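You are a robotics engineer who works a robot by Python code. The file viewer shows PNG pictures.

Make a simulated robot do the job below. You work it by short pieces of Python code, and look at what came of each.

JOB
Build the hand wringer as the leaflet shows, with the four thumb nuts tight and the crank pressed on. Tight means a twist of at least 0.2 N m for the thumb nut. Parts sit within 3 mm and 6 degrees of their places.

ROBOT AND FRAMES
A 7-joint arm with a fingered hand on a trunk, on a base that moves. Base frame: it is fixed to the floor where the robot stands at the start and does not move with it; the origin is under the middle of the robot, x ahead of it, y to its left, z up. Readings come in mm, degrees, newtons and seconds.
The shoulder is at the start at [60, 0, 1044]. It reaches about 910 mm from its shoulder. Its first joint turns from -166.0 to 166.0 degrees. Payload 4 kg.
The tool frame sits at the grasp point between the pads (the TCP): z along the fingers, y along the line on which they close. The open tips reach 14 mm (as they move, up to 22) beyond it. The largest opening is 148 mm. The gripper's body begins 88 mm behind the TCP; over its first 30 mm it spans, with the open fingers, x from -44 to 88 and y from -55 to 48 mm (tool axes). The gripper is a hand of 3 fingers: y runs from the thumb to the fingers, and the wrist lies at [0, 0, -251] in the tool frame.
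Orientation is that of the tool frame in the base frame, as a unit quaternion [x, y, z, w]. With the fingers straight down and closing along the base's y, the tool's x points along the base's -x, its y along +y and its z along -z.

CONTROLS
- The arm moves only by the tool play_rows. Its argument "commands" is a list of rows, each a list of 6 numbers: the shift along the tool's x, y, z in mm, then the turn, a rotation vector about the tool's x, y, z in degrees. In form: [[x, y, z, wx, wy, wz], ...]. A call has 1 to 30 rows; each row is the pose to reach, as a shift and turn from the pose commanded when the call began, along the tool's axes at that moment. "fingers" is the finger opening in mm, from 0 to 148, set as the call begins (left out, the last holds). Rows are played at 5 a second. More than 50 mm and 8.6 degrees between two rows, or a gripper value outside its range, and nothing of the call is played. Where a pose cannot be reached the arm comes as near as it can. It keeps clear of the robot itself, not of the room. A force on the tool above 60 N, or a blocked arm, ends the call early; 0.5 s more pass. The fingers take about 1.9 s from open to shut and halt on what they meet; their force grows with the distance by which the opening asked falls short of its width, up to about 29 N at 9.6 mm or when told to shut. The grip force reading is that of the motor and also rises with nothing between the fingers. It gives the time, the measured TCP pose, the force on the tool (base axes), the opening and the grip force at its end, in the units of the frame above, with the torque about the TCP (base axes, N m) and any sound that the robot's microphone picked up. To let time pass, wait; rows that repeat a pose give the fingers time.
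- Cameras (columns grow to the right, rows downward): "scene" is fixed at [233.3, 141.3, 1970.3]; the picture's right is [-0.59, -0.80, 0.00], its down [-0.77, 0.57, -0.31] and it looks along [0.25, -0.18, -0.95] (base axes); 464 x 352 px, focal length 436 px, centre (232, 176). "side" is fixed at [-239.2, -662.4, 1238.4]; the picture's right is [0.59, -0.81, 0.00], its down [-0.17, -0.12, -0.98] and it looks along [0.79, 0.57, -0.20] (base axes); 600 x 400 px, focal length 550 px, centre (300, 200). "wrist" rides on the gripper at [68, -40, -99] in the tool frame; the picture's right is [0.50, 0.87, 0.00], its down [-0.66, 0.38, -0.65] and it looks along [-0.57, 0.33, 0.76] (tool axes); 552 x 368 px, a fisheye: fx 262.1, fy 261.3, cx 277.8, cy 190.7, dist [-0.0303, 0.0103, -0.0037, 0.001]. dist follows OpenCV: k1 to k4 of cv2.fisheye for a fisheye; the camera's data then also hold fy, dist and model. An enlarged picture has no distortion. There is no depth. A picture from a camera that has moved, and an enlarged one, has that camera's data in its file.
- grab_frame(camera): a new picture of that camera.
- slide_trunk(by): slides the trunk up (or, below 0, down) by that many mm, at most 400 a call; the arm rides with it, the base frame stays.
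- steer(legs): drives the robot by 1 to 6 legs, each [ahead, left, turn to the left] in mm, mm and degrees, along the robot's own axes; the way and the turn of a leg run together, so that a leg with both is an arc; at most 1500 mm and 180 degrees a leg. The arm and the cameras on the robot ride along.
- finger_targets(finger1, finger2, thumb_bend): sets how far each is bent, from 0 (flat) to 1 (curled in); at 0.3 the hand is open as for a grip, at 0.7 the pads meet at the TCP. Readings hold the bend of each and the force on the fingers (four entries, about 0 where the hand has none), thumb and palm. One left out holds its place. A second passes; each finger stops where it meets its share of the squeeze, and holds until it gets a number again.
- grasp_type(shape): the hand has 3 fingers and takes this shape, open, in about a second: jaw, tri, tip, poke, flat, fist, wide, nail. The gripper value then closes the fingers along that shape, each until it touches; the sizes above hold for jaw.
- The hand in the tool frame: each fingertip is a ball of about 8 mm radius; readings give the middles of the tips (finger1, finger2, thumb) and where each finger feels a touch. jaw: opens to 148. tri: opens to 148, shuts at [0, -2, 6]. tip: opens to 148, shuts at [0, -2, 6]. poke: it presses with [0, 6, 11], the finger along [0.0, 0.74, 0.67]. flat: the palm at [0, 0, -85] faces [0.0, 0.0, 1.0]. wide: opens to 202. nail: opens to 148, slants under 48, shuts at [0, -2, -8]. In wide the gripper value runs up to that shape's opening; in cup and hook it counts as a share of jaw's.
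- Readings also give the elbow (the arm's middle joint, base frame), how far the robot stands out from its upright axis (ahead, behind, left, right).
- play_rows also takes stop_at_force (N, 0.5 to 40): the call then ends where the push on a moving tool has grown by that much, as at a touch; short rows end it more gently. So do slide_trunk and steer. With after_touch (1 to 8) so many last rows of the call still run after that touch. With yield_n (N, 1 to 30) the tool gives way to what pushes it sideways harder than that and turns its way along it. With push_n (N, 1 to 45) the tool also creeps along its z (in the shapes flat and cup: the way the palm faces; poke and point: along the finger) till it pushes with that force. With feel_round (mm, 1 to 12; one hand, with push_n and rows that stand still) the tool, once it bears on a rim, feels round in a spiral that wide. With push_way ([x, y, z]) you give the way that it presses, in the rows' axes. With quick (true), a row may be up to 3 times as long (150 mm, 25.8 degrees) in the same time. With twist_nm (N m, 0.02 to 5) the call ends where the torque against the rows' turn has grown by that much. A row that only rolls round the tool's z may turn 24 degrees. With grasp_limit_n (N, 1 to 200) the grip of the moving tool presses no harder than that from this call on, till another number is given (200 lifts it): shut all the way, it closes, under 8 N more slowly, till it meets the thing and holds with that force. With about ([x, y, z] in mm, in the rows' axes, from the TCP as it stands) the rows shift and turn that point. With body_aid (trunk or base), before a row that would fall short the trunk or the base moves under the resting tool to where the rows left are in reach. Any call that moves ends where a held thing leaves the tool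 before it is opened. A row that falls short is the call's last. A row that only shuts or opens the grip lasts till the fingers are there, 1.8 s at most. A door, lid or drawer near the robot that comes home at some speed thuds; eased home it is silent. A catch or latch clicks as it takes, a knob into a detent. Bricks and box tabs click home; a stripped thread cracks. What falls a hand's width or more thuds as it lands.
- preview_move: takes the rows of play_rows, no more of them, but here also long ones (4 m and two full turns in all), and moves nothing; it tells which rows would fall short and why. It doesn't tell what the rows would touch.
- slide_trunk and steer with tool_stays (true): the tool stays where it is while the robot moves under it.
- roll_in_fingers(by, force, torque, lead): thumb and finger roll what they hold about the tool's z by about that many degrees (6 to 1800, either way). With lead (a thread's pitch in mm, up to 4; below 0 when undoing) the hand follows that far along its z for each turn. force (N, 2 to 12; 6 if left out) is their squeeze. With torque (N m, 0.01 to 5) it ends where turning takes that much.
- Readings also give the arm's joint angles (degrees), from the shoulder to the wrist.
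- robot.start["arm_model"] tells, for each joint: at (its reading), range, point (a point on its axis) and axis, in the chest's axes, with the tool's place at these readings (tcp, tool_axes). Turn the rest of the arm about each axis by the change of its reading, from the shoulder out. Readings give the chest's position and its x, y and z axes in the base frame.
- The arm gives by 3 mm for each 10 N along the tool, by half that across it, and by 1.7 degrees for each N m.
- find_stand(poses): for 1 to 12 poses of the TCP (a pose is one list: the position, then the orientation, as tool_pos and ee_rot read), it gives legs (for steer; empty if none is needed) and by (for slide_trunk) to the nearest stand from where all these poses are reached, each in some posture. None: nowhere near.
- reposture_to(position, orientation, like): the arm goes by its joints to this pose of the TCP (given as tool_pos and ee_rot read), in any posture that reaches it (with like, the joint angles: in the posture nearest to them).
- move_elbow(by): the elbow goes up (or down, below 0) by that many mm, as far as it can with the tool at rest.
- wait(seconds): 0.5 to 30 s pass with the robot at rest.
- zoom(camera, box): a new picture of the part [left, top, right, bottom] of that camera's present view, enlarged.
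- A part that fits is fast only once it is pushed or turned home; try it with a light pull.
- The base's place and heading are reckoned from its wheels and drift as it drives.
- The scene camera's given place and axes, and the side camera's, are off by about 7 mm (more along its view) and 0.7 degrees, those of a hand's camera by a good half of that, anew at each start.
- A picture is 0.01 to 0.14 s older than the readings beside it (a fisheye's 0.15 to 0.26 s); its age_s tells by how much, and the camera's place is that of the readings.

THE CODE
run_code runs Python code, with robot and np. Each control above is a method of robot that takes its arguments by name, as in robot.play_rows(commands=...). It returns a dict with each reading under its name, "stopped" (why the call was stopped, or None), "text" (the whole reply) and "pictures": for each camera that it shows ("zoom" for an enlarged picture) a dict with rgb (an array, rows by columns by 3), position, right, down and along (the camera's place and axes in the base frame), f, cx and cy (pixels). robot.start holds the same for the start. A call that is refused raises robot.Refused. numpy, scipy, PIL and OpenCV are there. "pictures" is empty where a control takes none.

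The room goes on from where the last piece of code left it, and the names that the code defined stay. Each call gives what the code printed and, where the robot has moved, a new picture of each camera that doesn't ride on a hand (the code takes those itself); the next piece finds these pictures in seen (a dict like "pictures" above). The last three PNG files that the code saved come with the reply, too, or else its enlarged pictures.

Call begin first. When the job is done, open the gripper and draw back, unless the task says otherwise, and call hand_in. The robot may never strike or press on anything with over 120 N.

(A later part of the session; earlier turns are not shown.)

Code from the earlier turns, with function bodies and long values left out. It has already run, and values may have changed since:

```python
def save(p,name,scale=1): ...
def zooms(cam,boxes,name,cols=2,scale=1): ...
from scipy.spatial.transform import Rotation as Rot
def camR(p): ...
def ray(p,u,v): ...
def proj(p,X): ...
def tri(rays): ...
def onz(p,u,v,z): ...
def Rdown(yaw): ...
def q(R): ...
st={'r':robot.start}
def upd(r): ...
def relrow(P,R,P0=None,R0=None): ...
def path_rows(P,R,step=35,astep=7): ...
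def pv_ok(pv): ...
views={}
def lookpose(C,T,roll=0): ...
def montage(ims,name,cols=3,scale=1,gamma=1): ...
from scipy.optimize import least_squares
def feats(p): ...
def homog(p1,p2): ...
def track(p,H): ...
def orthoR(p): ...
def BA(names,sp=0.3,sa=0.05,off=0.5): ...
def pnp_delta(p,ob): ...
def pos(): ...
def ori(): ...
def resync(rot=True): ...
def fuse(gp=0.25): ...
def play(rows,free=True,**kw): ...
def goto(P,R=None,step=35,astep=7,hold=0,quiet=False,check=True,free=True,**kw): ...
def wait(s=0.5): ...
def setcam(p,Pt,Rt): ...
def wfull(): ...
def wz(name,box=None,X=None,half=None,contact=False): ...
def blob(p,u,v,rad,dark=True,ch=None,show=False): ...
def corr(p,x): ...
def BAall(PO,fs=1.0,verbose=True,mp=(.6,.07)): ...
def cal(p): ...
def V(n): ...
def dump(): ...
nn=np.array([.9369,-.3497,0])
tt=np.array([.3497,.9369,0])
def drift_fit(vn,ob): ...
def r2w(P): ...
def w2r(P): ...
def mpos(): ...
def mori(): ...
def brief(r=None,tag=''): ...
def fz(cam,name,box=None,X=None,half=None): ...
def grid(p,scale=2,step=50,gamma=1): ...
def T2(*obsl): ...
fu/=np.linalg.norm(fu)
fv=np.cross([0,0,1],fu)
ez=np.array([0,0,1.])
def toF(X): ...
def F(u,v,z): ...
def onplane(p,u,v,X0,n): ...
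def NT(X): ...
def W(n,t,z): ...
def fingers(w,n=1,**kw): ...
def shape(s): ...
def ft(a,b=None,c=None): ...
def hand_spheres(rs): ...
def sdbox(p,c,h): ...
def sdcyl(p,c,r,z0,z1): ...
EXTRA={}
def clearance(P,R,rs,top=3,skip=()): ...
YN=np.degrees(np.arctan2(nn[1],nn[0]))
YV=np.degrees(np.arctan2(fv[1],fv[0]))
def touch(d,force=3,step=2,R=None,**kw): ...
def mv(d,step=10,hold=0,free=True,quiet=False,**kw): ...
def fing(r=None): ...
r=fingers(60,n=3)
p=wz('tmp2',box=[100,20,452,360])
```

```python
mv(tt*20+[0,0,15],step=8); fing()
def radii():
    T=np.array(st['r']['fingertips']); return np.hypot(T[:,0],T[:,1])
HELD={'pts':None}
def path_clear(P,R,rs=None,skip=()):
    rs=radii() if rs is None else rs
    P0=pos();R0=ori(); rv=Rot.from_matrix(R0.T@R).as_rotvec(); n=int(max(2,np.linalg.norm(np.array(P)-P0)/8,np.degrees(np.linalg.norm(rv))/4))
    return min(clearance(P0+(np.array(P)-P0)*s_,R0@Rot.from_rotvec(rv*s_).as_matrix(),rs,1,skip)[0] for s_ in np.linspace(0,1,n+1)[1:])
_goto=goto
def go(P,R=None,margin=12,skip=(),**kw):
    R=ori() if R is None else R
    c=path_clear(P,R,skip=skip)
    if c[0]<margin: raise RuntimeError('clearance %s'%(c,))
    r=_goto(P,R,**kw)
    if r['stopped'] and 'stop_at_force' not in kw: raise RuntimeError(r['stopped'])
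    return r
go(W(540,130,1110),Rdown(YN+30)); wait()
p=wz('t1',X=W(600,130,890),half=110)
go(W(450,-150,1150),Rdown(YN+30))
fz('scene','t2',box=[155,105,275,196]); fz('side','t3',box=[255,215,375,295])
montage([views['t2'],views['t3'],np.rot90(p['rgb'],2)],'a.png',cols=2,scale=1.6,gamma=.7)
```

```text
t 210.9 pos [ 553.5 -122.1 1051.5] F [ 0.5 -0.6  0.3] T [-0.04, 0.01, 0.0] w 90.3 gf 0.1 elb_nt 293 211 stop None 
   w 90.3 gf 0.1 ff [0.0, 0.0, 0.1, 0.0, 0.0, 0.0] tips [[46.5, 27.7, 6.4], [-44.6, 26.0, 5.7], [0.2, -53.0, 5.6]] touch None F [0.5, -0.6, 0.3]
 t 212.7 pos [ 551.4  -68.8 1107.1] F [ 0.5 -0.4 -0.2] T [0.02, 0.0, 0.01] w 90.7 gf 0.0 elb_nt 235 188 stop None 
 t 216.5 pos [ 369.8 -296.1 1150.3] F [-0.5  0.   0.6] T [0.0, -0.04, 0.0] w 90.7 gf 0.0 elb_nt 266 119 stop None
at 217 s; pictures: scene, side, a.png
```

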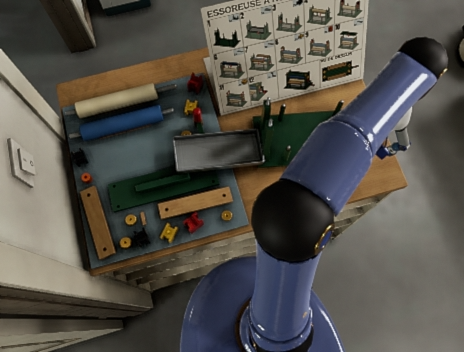

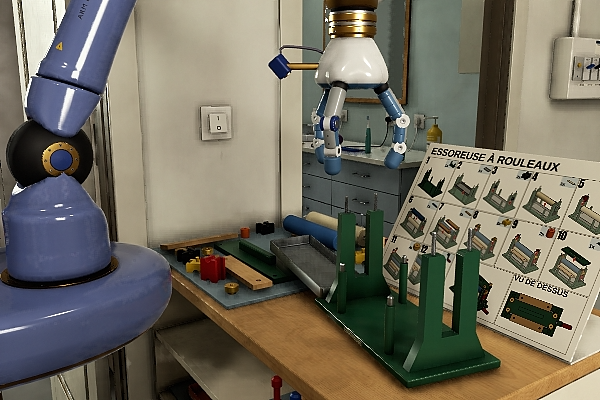

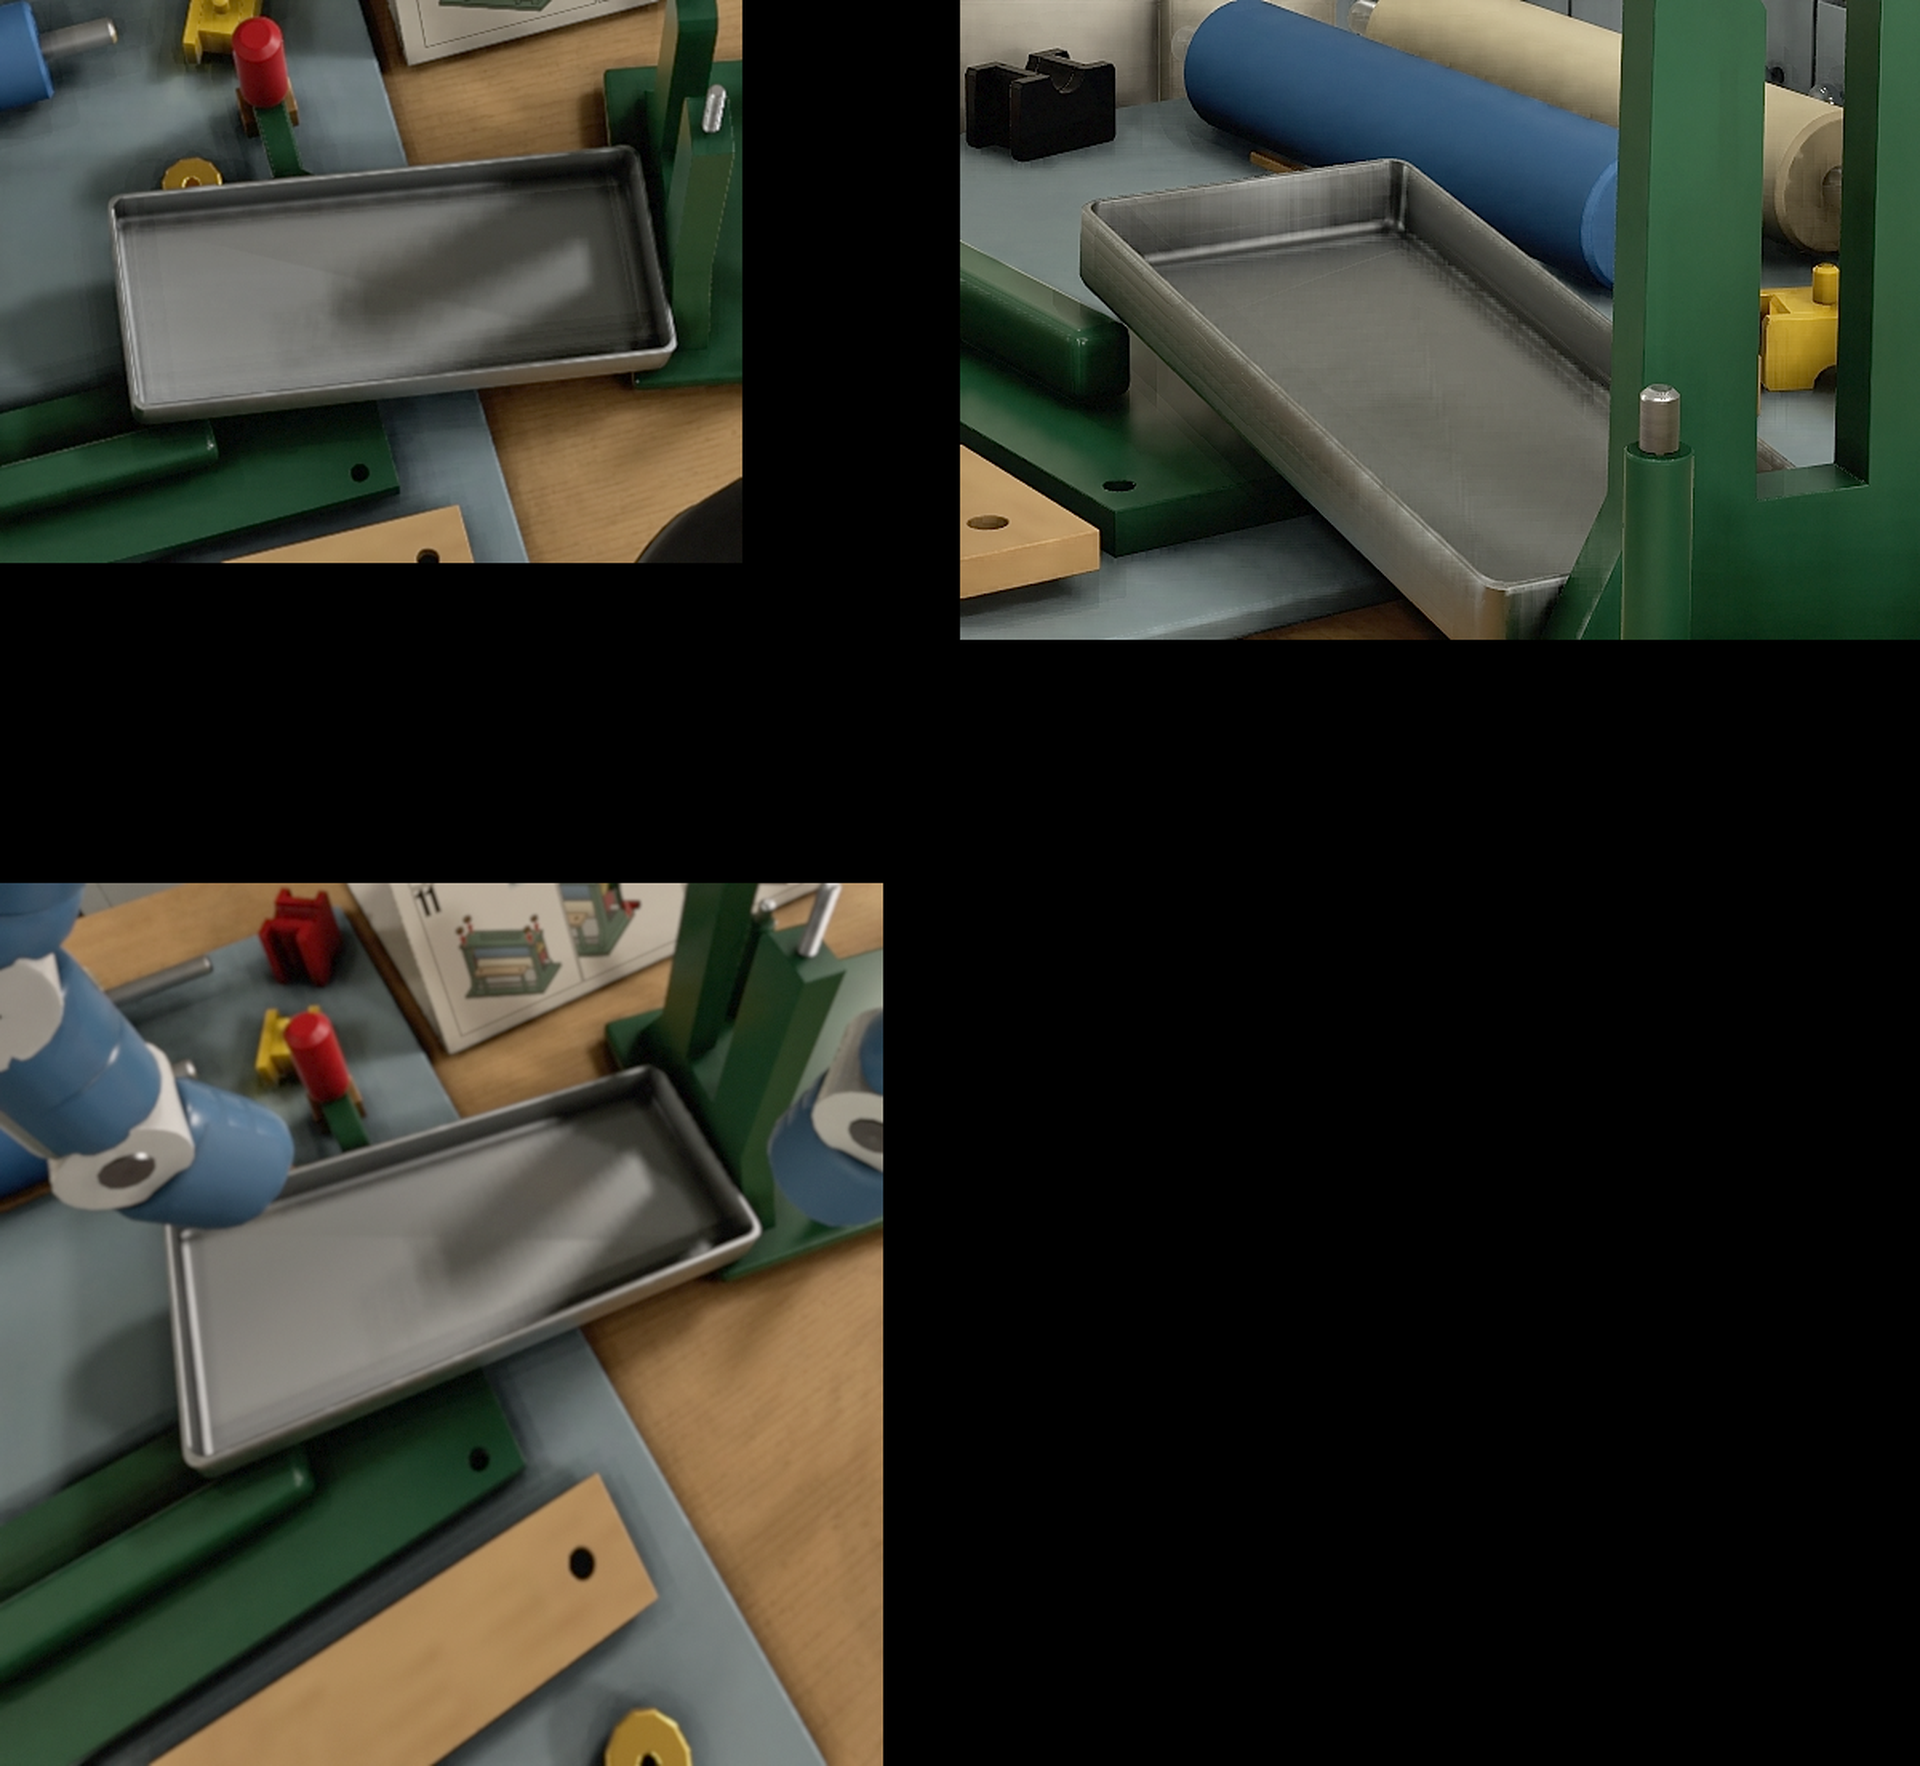

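```python
def rot180(u,v,sc,oy=0,ox=0): return (552-(u-ox)/sc,552-(v-oy)/sc,1)
C={'FL':T2(('t2',135,407,1.6),('t3',1088-960,205,1.6),('t1',*rot180(188,1462,1.6,883))),'BL':T2(('t2',113,203,1.6),('t3',1403-960,162,1.6)),
'FR':T2(('t2',673,346,1.6),('t3',1492-960,584,1.6),('t1',*rot180(757,1228,1.6,883))),'BR':T2(('t2',634,150,1.6),('t1',*rot180(655,1071,1.6,883)))}
for k,v in C.items(): print(k,v,NT(v[0]))
C={k:v[0] for k,v in C.items()}
Tc=sum(C.values())/4; tx=C['FL']+C['BL']-C['FR']-C['BR']; ty=C['BL']+C['BR']-C['FL']-C['FR']; print(np.linalg.norm(tx)/2,np.linalg.norm(ty)/2)
tx/=np.linalg.norm(tx); ty-=tx*(tx@ty); ty/=np.linalg.norm(ty); tz=np.cross(tx,ty); RT_=np.c_[tx,ty,tz]
with np.printoptions(precision=3): print(Tc,NT(Tc),RT_)
print('crank handle top',NT(onz(V('sR2'),(1667-928)/2,(1218-704)/2,942)))
# obstacles on the mat, in (n,t,z)
EXTRA['crank']=lambda f,g: np.minimum(np.minimum(sdcyl(g,[645.6,162.6],14,869,892),sdbox(g,[672,162.6,889],[30,8,3])),sdcyl(g,[700,162.6],11,869,945))
EXTRA['bar']=lambda f,g: np.minimum(sdbox(g,[550,293,874.5],[40,139,5]),sdbox(g,[550,293,888],[8,70,10]))
EXTRA['nutA']=lambda f,g: sdcyl(g,[667.3,203.7],13,869,884)
for rf in (42,50,58):
  rt=112-rf/2
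  for sgn in (1,-1):
    R=RT_ if sgn>0 else RT_@np.diag([-1,-1,1.])
    P=Tc+R@np.array([0,(rt-rf/2)/2,10-6.])
    print(rf,rt,sgn,NT(P),clearance(P,R,[rf+9,rf+9,rt+5],4))
    Rf=Rdown(YV if sgn>0 else YV+180); Pf=F(0,0,895)+Rf@np.array([0,(rt-rf/2)/2,4.]); print('    place',clearance(Pf,Rf,[rf+6,rf+6,rt+3],4))
```

```text
FL (array([612.5,  37.7, 923.7]), [0.9, 0.7, 0.4]) [560.7 249.6 923.7]
BL (array([692.6,  -5.3, 924.2]), [1.2, 1.2]) [650.7 237.2 924.2]
FR (array([ 509.5, -160.7,  897.3]), [0.5, 0.8, 0.8]) [533.6  27.7 897.3]
BR (array([ 590.7, -202.7,  894.3]), [1.1, 1.1]) [624.3  16.7 894.3]
224.59426797983613 91.17185359983502
[601.338 -82.736 909.871] [592.327 132.772 909.871] [[ 0.456  0.889  0.046]
 [ 0.881 -0.458  0.117]
 [ 0.125 -0.013 -0.992]]
crank handle top [699.7 162.1 942. ]
42 91.0 1 [627.1 129.1 905.5] [(4.7, 'crank', 2), (16.1, 'mat', 12), (22.0, 'nutA', 2), (23.0, 'bar', 22)]
    place [(2.0, 'plate', 2), (4.4, 'post+1+1', 10), (4.4, 'post-1+1', 0), (7.5, 'mat', 2)]
42 91.0 -1 [557.6 137.4 906.3] [(11.3, 'leg-1-1', 50), (17.7, 'mat', 2), (18.8, 'bar', 12), (19.1, 'crank', 22)]
    place [(2.0, 'plate', 2), (4.4, 'post+1-1', 0), (4.4, 'post-1-1', 10), (7.5, 'mat', 2)]
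50 87.0 1 [623.1 129.6 905.5] [(6.6, 'crank', 2), (15.3, 'mat', 12), (18.2, 'nutA', 2), (20.6, 'bar', 22)]
    place [(1.2, 'post+1+1', 10), (1.2, 'post-1+1', 0), (2.0, 'plate', 2), (7.5, 'mat', 2)]
50 87.0 -1 [561.6 136.9 906.3] [(11.8, 'leg-1-1', 50), (16.8, 'mat', 2), (17.7, 'crank', 22), (19.6, 'bar', 12)]
    place [(1.2, 'post+1-1', 0), (1.2, 'post-1-1', 10), (2.0, 'plate', 2), (7.5, 'mat', 2)]
58 83.0 1 [619.1 130.1 905.6] [(10.4, 'crank', 2), (14.4, 'mat', 12), (15.9, 'nutA', 2), (19.1, 'bar', 22)]
    place [(-1.6, 'post+1+1', 10), (-1.6, 'post-1+1', 0), (2.0, 'plate', 2), (7.5, 'mat', 2)]
58 83.0 -1 [565.5 136.5 906.2] [(12.7, 'leg-1-1', 50), (16.0, 'mat', 2), (16.8, 'crank', 22), (18.3, 'leg-1+1', 50)]
    place [(-1.6, 'post+1-1', 0), (-1.6, 'post-1-1', 10), (2.0, 'plate', 2), (7.5, 'mat', 2)]
at 217 s; pictures: none, as the robot has not moved
```

```python
def Rx(a): return Rot.from_euler('x',a,degrees=True).as_matrix()
def Ry(a): return Rot.from_euler('y',a,degrees=True).as_matrix()
def Rz(a): return Rot.from_euler('z',a,degrees=True).as_matrix()
def bend(r): return float(np.interp(r,[9,17.8,27,35.6,51,63.8,82,93.8,98.5,104.5,112],[.7,.65,.6,.55,.47,.4,.3,.2,.15,.1,0]))
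play([[0]*6],grasp_limit_n=15)
r=ft(bend(53),bend(53),bend(97)); fing(r)
Gr=Rx(-1.8); Gp=np.array([0,0,9.5])-Gr@np.array([0,-35,4.25])   # tool in tray frame
Pg=Tc+RT_@Gp; Rg=RT_@Gr
go(Pg-tz*200,Rg)
go(Pg-tz*30,Rg,step=25); wait()
p=wz('t1',box=[100,20,452,360]); fz('side','t3',box=[255,205,375,285])
montage([views['t3'],np.rot90(p['rgb'],2)],'a.png',cols=2,scale=1.5,gamma=.7)
```

```text
w 100.2 gf 0.0 ff [0.0, 0.0, 0.0, 0.0, 0.0, 0.0] tips [[46.9, 26.1, 5.6], [-47.0, 27.2, 6.4], [-0.5, -79.1, 4.7]] touch None F [0.31, -0.19, 0.16]
 t 222.9 pos [ 621.5 -120.9 1104.4] F [ 0.  -0.1  0.6] T [0.01, 0.01, 0.01] w 119.8 gf 0.1 elb_nt 328 219 stop None 
 t 224.7 pos [631.9 -99.2 933.4] F [0.4 0.6 0.2] T [-0.04, -0.01, -0.01] w 121.7 gf 0.1 elb_nt 381 236 stop None
at 225 s; pictures: scene, side, a.png
```

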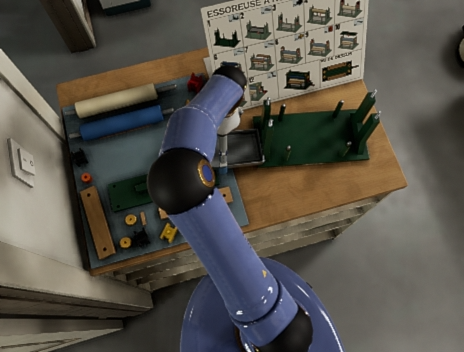

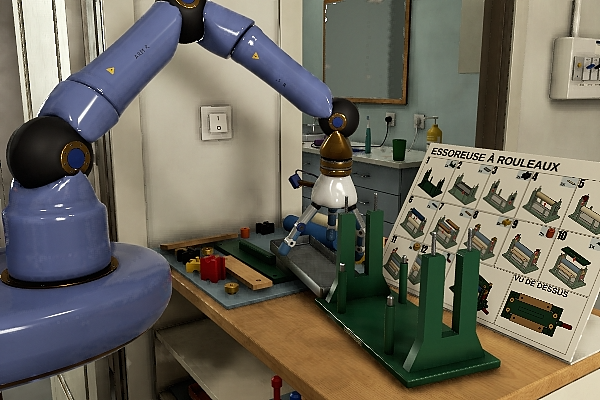

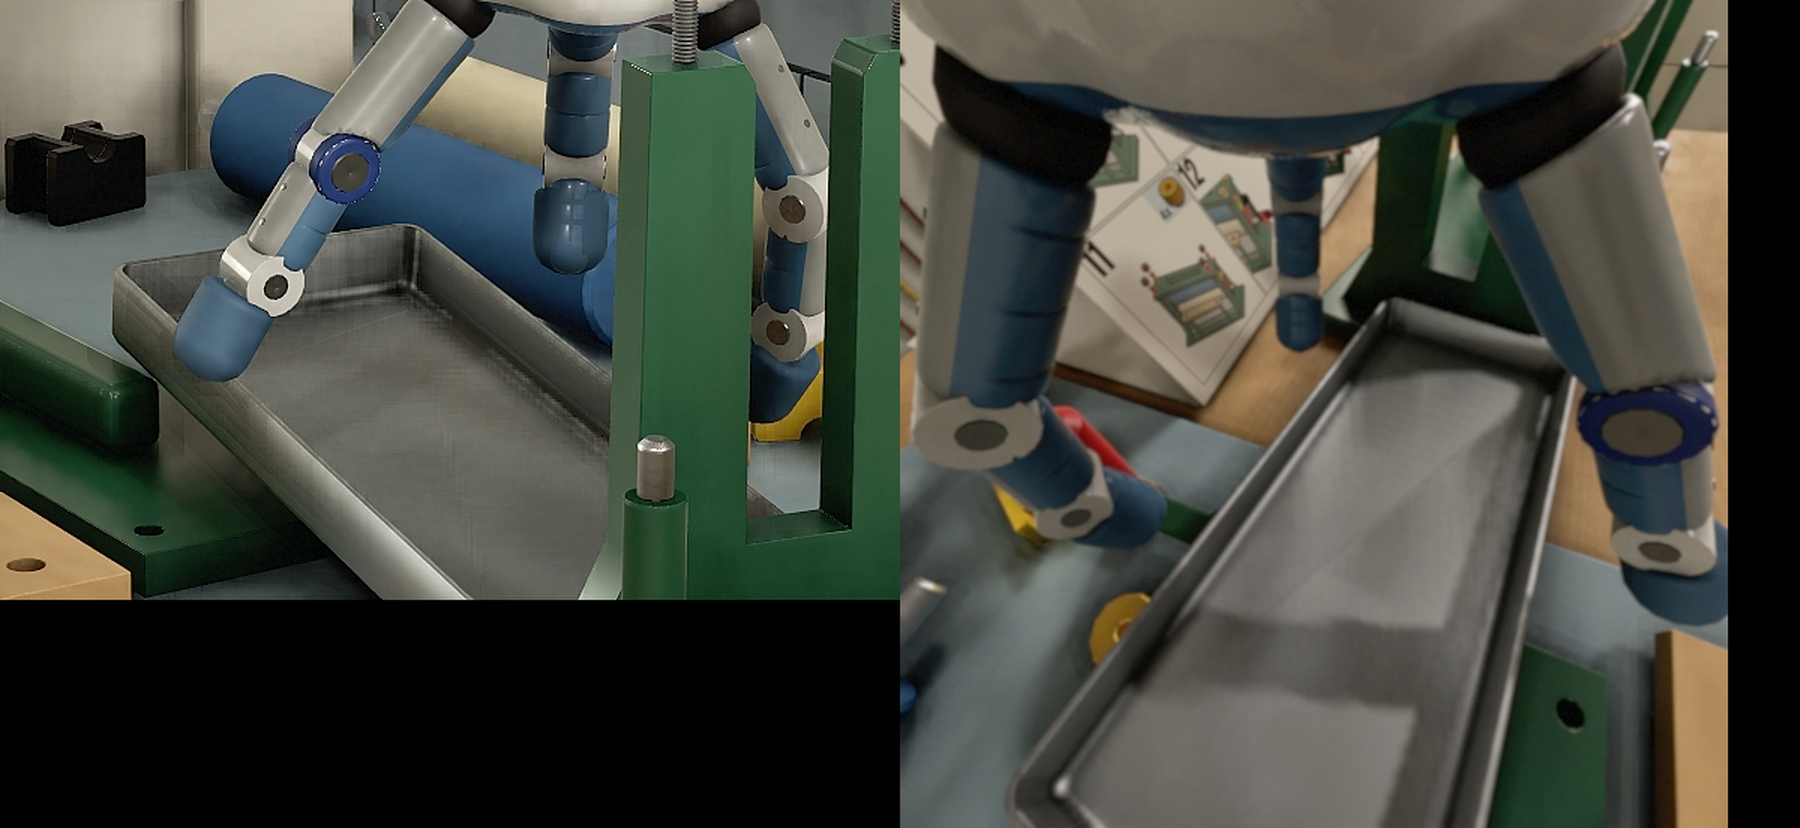

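```python
def ft(a,b=None,c=None,settle=True):
    if b is None: b=c=a
    r=upd(robot.finger_targets(finger1=float(a),finger2=float(b),thumb_bend=float(c)))
    for k in range(4):
        if not settle: break
        b0=np.array(r['bend']); r=wait(.5)
        if np.abs(np.array(r['bend'])-b0).max()<0.011: break
    return r
r=ft(bend(58),bend(58),bend(94)); fing(r)
Gr=Rx(-1.3); Gp=np.array([0,0,9.5])-Gr@np.array([0,-32,4.7]); Pg=Tc+RT_@Gp; Rg=RT_@Gr
go(Pg-tz*25,Rg,margin=2)
r=go(Pg,Rg,step=3,margin=2,stop_at_force=3); fing(r)
if not r['stopped']:
    r=ft(bend(36),bend(36),bend(76)); fing(r)
p=wz('t1',box=[100,20,452,360]); fz('side','t3',box=[255,215,375,295])
montage([views['t3'],np.rot90(p['rgb'],2)],'a.png',cols=2,scale=1.5,gamma=.7)
```

```text
w 120.3 gf 0.1 ff [0.0, 0.0, 0.0, 0.0, 0.0, 0.0] tips [[49.3, 28.9, 5.9], [-49.5, 28.2, 6.0], [0.4, -97.0, -2.2]] touch None F [-0.12, 0.23, -0.02]
 t 227.1 pos [629.5 -98.7 929.1] F [ 0.  -0.2 -1.1] T [0.0, 0.02, 0.02] w 120.3 gf 0.0 elb_nt 383 234 stop None 
 t 229.3 pos [632.2 -97.5 905.8] F [-0.4  0.7 -0.1] T [0.02, -0.02, 0.03] w 120.3 gf 0.1 elb_nt 393 241 stop None 
   w 120.3 gf 0.1 ff [0.0, 0.1, 0.0, 0.1, 0.1, 0.1] tips [[49.3, 28.9, 5.9], [-49.5, 28.2, 6.0], [0.4, -97.0, -2.2]] touch None F [-0.4, 0.7, -0.1]
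   w 103.5 gf 8.0 ff [4.1, 4.2, 0.0, 0.0, 7.4, 0.0] tips [[38.8, 25.6, 5.6], [-38.3, 24.5, 6.0], [-0.6, -86.4, 3.5]] touch [[38.6, 19.6, 6.0], [-37.7, 19.1, 5.9], [-0.1, -77.2, -4.9]] F [0.02, -0.24, 1.8]
at 231 s; pictures: scene, side, a.png
```

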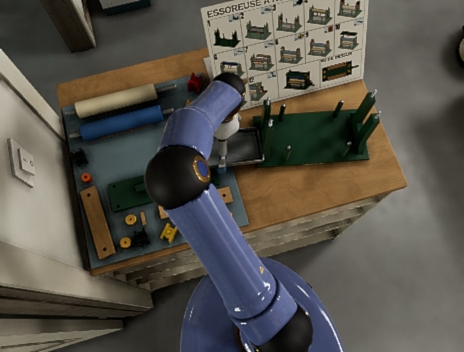

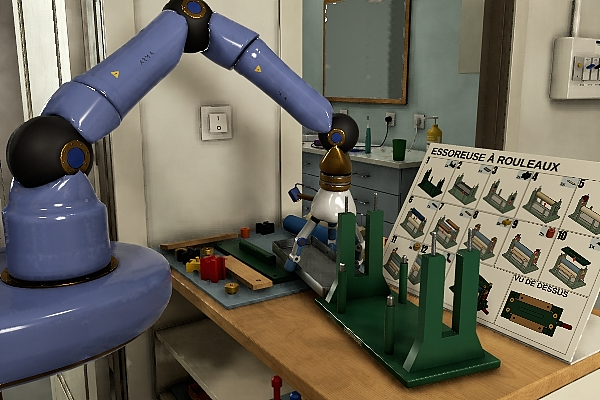

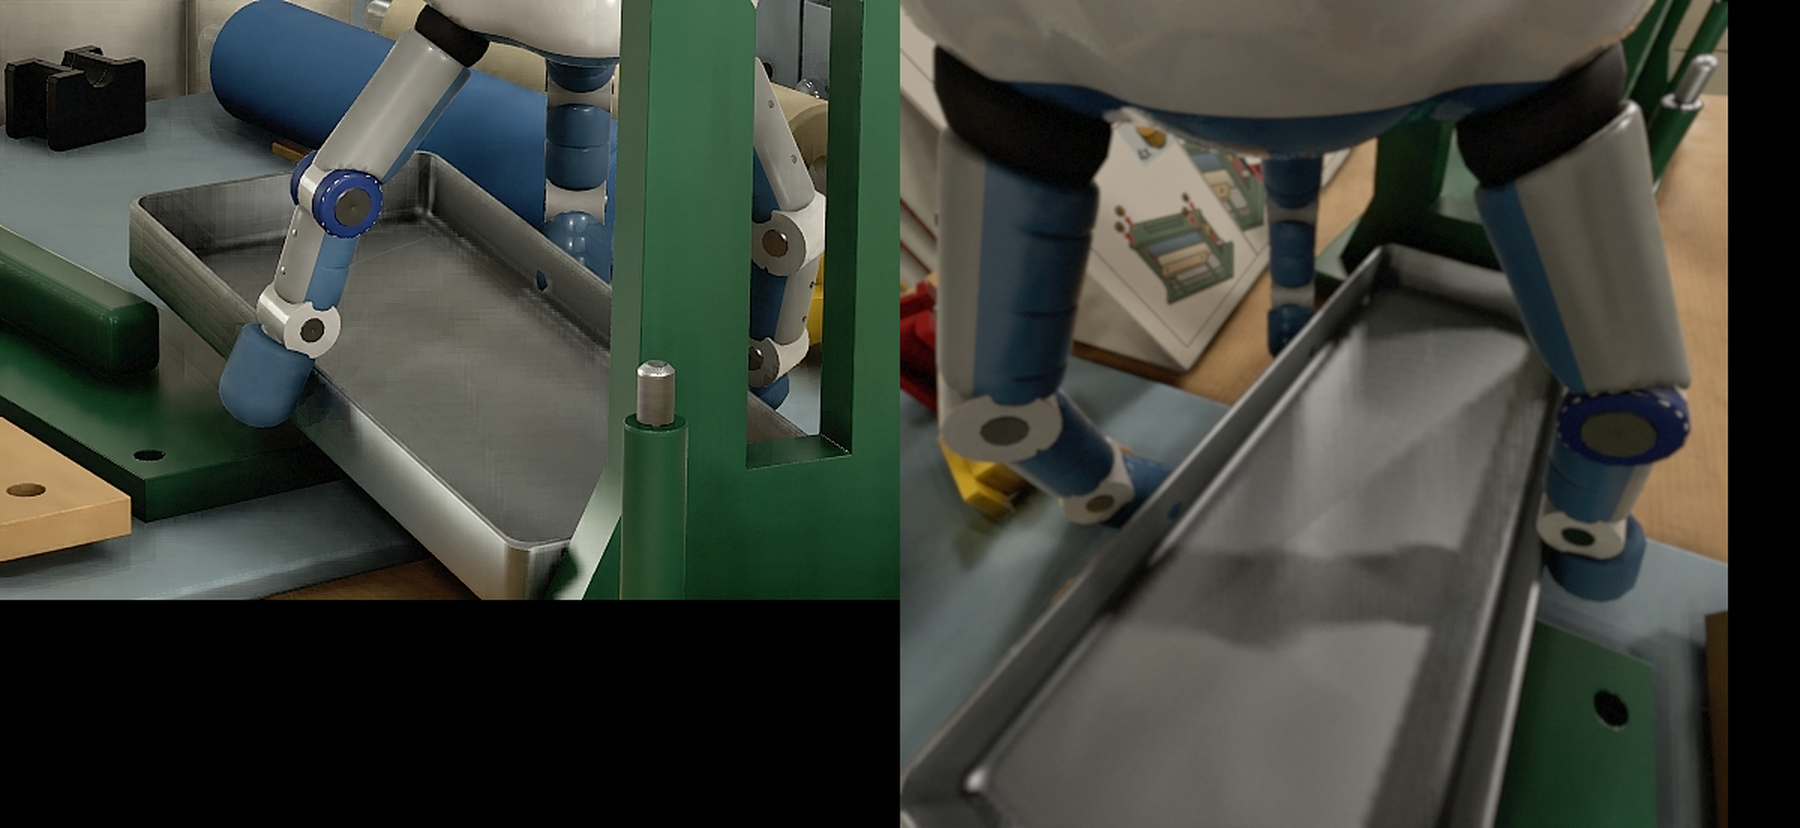

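```python
play([[0]*6],grasp_limit_n=28)
r=ft(bend(30),bend(30),bend(70)); fing(r)
r=mv(np.array([0,0,12.])+tx*3,step=2,hold=3,free=False); fing(r)
r=wait(2); fing(r); r=wait(3); fing(r); brief(r)
p=wz('t1',box=[100,20,452,360]); fz('side','t3',box=[255,215,375,295])
montage([views['t3'],np.rot90(p['rgb'],2)],'a.png',cols=2,scale=1.5,gamma=.7)
```

```text
w 99.3 gf 22.8 ff [10.8, 10.7, 0.0, 0.1, 24.3, 0.1] tips [[37.5, 32.0, 6.6], [-37.4, 29.8, 7.9], [0.9, -76.2, 3.9]] touch [[37.9, 26.5, 6.9], [-36.4, 24.9, 9.0], [0.3, -69.5, -7.2]] F [-2.53, 0.81, 4.02]
 t 235.1 pos [632.4 -95.7 916.4] F [ 0.1  0.  -2.1] T [0.01, -0.06, -0.05] w 99.2 gf 23.1 elb_nt 386 237 stop None 
   w 99.2 gf 23.1 ff [11.5, 11.5, 0.0, 0.0, 22.9, 0.1] tips [[37.8, 32.3, 6.7], [-37.0, 31.0, 7.7], [0.1, -76.1, 5.1]] touch [[37.5, 26.9, 6.6], [-37.3, 25.7, 8.0], [0.0, -67.9, -5.5]] F [0.13, 0.27, -2.49]
   w 99.2 gf 23.3 ff [11.5, 11.5, 0.0, 0.0, 23.0, 0.1] tips [[37.8, 32.3, 6.7], [-37.0, 31.0, 7.7], [0.1, -76.1, 5.1]] touch [[38.0, 27.2, 7.0], [-36.6, 26.2, 7.9], [-0.5, -69.3, -7.2]] F [-0.06, 0.0, -2.15]
   w 99.2 gf 22.9 ff [11.5, 11.5, 0.0, 0.0, 23.0, 0.0] tips [[37.8, 32.3, 6.7], [-37.0, 31.0, 7.7], [0.1, -76.1, 5.1]] touch [[37.9, 26.4, 7.9], [-37.8, 25.7, 7.8], [-0.2, -69.9, -6.1]] F [0.14, -0.05, -2.38]
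 t 240.1 pos [632.3 -95.7 916.3] F [-0.6  0.  -2.6] T [-0.01, -0.09, 0.02] w 99.2 gf 22.9 elb_nt 386 237 stop None
at 240 s; pictures: scene, side, a.png
```

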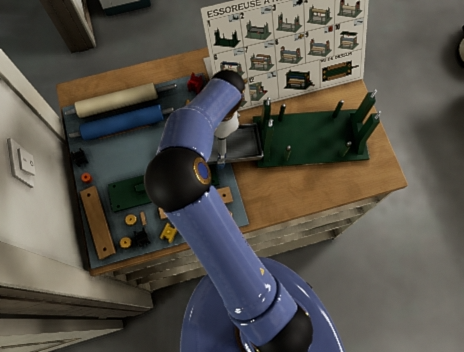

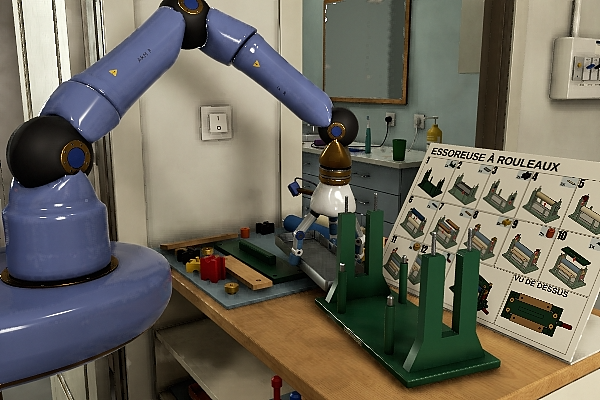

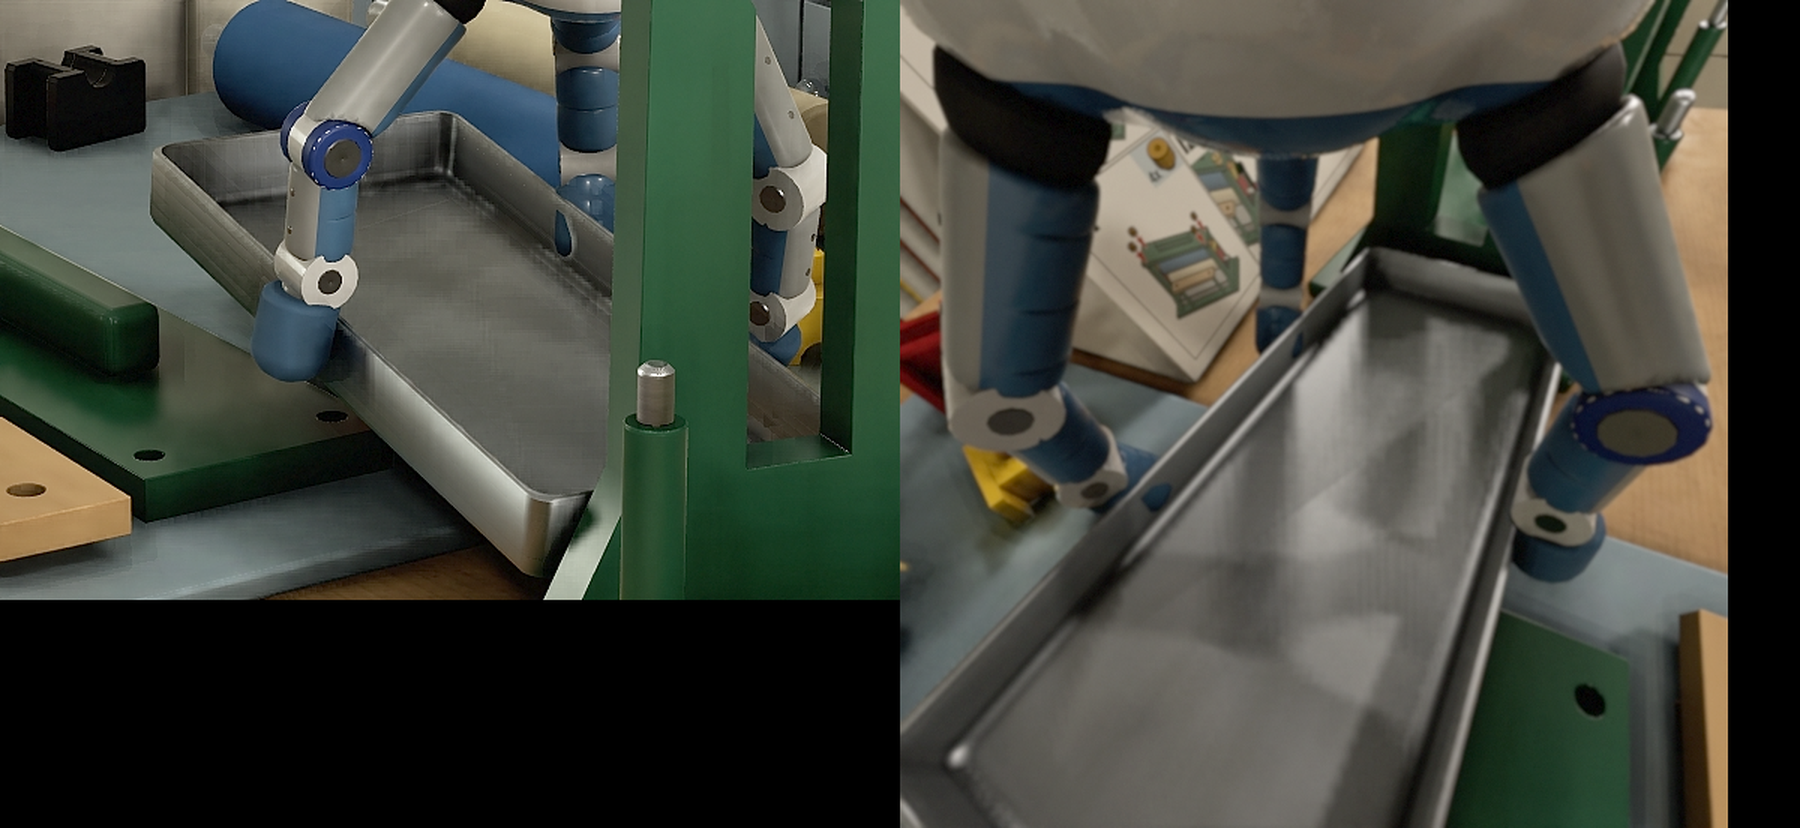

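```python
def held(tag=''):
    r=st['r']; ff=r['finger forces']; ok=r['grasp_force']>2 and ff[4]>1
    if not ok: fing(r); raise RuntimeError('grip lost '+tag)
r=mv(np.array([0,0,25.])+fu*-20,step=6,free=False); held()
r=mv([0,0,40],step=10); held()
go(pos()+[0,0,130],Rdown(YV)@Gr,step=20,astep=3); held()
go(F(0,25,1110),Rdown(YV)@Gr,step=20); held(); r=wait(); fing(r)
fz('side','t3',X=F(0,0,1105),half=60); p=wz('t1',box=[176,100,376,300]); p2=wz('t4',box=[100,0,452,352]); fz('scene','t2',X=F(0,0,1105),half=55)
montage([views['t3'],p,views['t2'],p2],'a.png',cols=2,scale=1.5,gamma=.7)
fz('scene','t5',box=[160,110,237,168]); montage([views['t5'],views['sT2']],'b.png',cols=2)
```

```text
t 241.7 pos [643.1 -76.8 943.5] F [ 0.5  0.  -1.4] T [-0.03, -0.03, 0.02] w 99.6 gf 23.1 elb_nt 373 246 stop None 
 t 242.9 pos [642.7 -78.7 982.3] F [ 0.2 -0.2 -1.7] T [-0.04, -0.02, 0.0] w 99.6 gf 23.1 elb_nt 355 243 stop None 
 t 244.8 pos [ 640.8  -77.5 1112.9] F [ 1.2 -0.4 -2. ] T [-0.02, -0.06, 0.01] w 99.5 gf 23.5 elb_nt 316 257 stop None 
 t 248.1 pos [ 516.5 -324.1 1108.4] F [ 0.9 -0.4 -1.8] T [-0.01, -0.03, 0.02] w 99.3 gf 23.1 elb_nt 372 123 stop None 
   w 99.3 gf 22.9 ff [11.3, 11.7, 0.0, 0.0, 22.8, 0.0] tips [[37.8, 32.3, 6.7], [-37.0, 31.0, 7.7], [0.1, -76.1, 5.1]] touch [[38.4, 26.7, 6.9], [-37.2, 26.4, 8.1], [0.0, -68.6, -6.2]] F [0.31, 0.16, -2.12]
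at 249 s; pictures: scene, side, a.png, b.png
```

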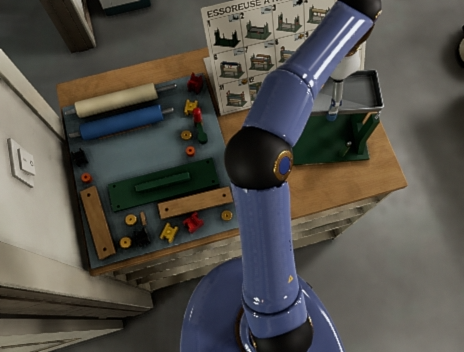

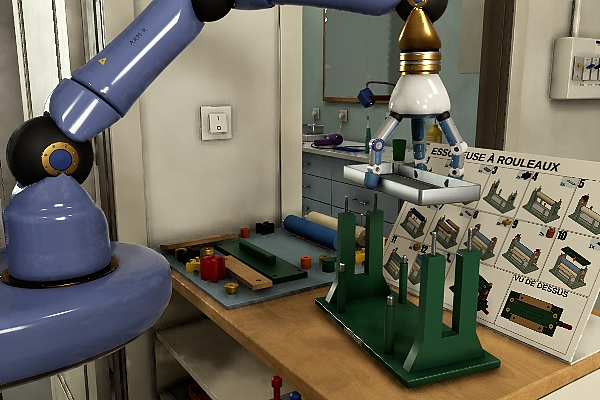

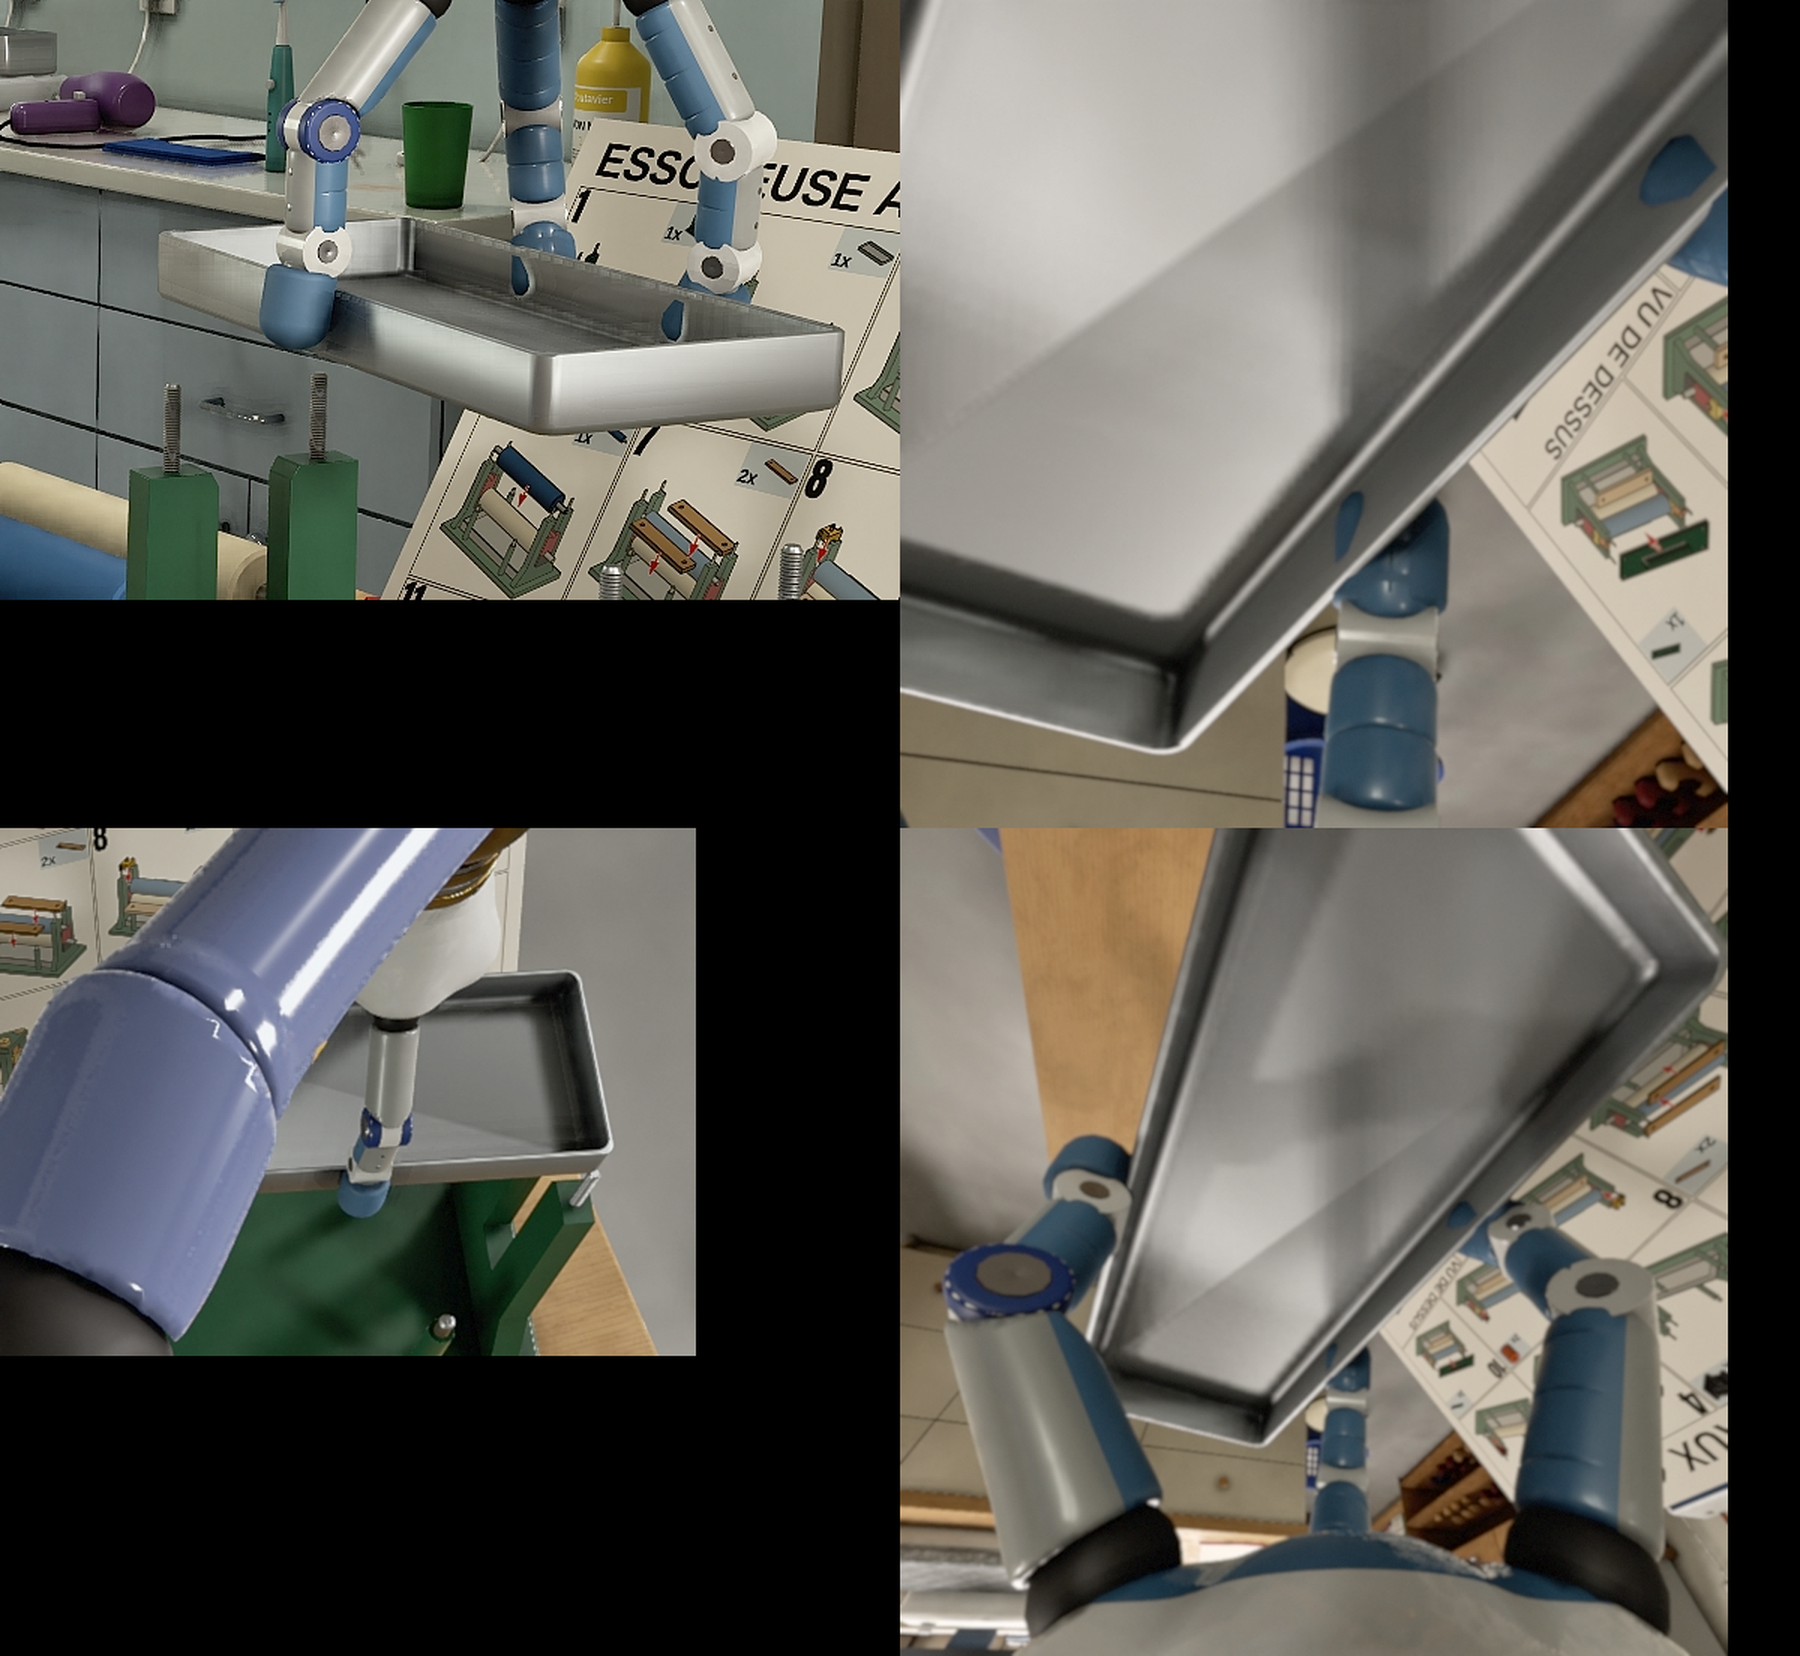

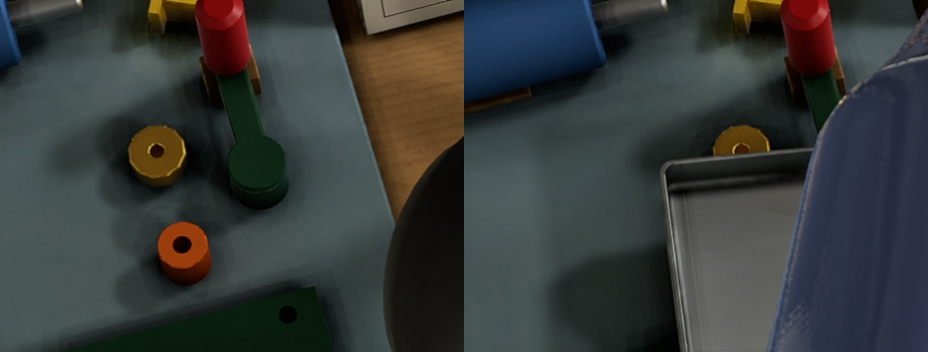

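```python
def fitpose(ob,P0,R0,prior=(30,20)):
    """ob: list of (model point, view, u, v, scale)"""
    cams={o[1]:V(o[1]) for o in ob}
    def f(x):
        R=Rot.from_rotvec(np.radians(x[3:])).as_matrix()@R0; res=[]
        for m,n,u,v,sc in ob:
            X=P0+x[:3]+R@np.array(m,float); o,d=ray(cams[n],u/sc,v/sc); res.append(np.cross(X-o,d)/0.3)
        pr=np.array([prior[0]]*3+[prior[1]]*3) if len(prior)==2 else np.array(prior)
        res.append(x/pr); return np.concatenate(res)
    s=least_squares(f,np.zeros(6),method='lm')
    print('  fit residuals',(np.linalg.norm(s.fun[:-6].reshape(-1,3),axis=1)*.3).round(1))
    return P0+s.x[:3],Rot.from_rotvec(np.radians(s.x[3:])).as_matrix()@R0
RF=np.c_[fu,fv,ez]
def showF(P,R,R0=None):
    R0=RF if R0 is None else R0
    print('  in frame',toF(P),'turn about u,v,z',(RF.T@np.degrees(Rot.from_matrix(R@R0.T).as_rotvec())).round(2).tolist())
a,b=111.4,45.6
Pt,Rt=fitpose([((-a,-b,0),'t3',165,234,1.5),((-a,b,0),'t3',410,220,1.5),((a,-b,0),'t3',545,354,1.5),((a,b,0),'t3',839,331,1.5),((a,b,0),'t1',270,749,1.5),((a,b,0),'t2',574,146,1.5),((a,-b,0),'t2',608,322,1.5),((-a,b,0),'t4',816,137,1.5),((a,b,0),'t4',359,613,1.5)],F(0,0,1115),RF)
showF(Pt,Rt)
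def setheld(P,R,Pt=None,Rt=None):
    Pt=pos() if Pt is None else Pt; Rt=ori() if Rt is None else Rt
    HELD['p']=Rt.T@(P-Pt); HELD['R']=Rt.T@R
def toolfor(P,R):
    Rt=R@HELD['R'].T; return np.array(P,float)-Rt@HELD['p'],Rt
setheld(Pt,Rt); print(HELD['p'])
P,R=toolfor(F(0,0,895),RF); print(toF(P),clearance(P,R,radii(),5))
```

```text
fit residuals [1.  1.5 1.  0.9 0.7 0.6 0.7 2.2 2. ]
  in frame [   0.9    4.5 1111.5] turn about u,v,z [-0.59, -0.03, -0.8]
[ -0.7 -20.4  -2.3]
[ -1.   20.5 893.4] [(1.8, 'plate', 22), (2.3, 'post-1+1', 0), (5.0, 'post+1+1', 10), (7.3, 'mat', 22), (23.7, 'leg-1-1', 50)]
at 249 s; pictures: none, as the robot has not moved
```

```python
P,R=toolfor(F(0,0,1100),RF); go(P,R,step=5,astep=1,margin=3); held()
P,R=toolfor(F(0,0,985),RF); r=go(P,R,step=5,margin=3,stop_at_force=3); held(); wait()
fz('side','t3',X=F(0,0,975),half=65); p2=wz('t4',box=[100,0,452,352]); fz('scene','t2',X=F(20,0,985),half=50)
montage([views['t3'],p2,views['t2']],'a.png',cols=2,scale=1.5,gamma=.7)
```

```text
t 249.4 pos [ 514.9 -320.9 1098.6] F [-0.4  0.  -2.2] T [-0.04, -0.09, 0.03] w 99.3 gf 23.5 elb_nt 376 130 stop None 
 t 254.7 pos [ 513.  -319.4  982.7] F [-0.3  0.2 -1.7] T [-0.03, -0.04, 0.01] w 99.2 gf 22.9 elb_nt 402 126 stop None
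at 255 s; pictures: scene, side, a.png
```

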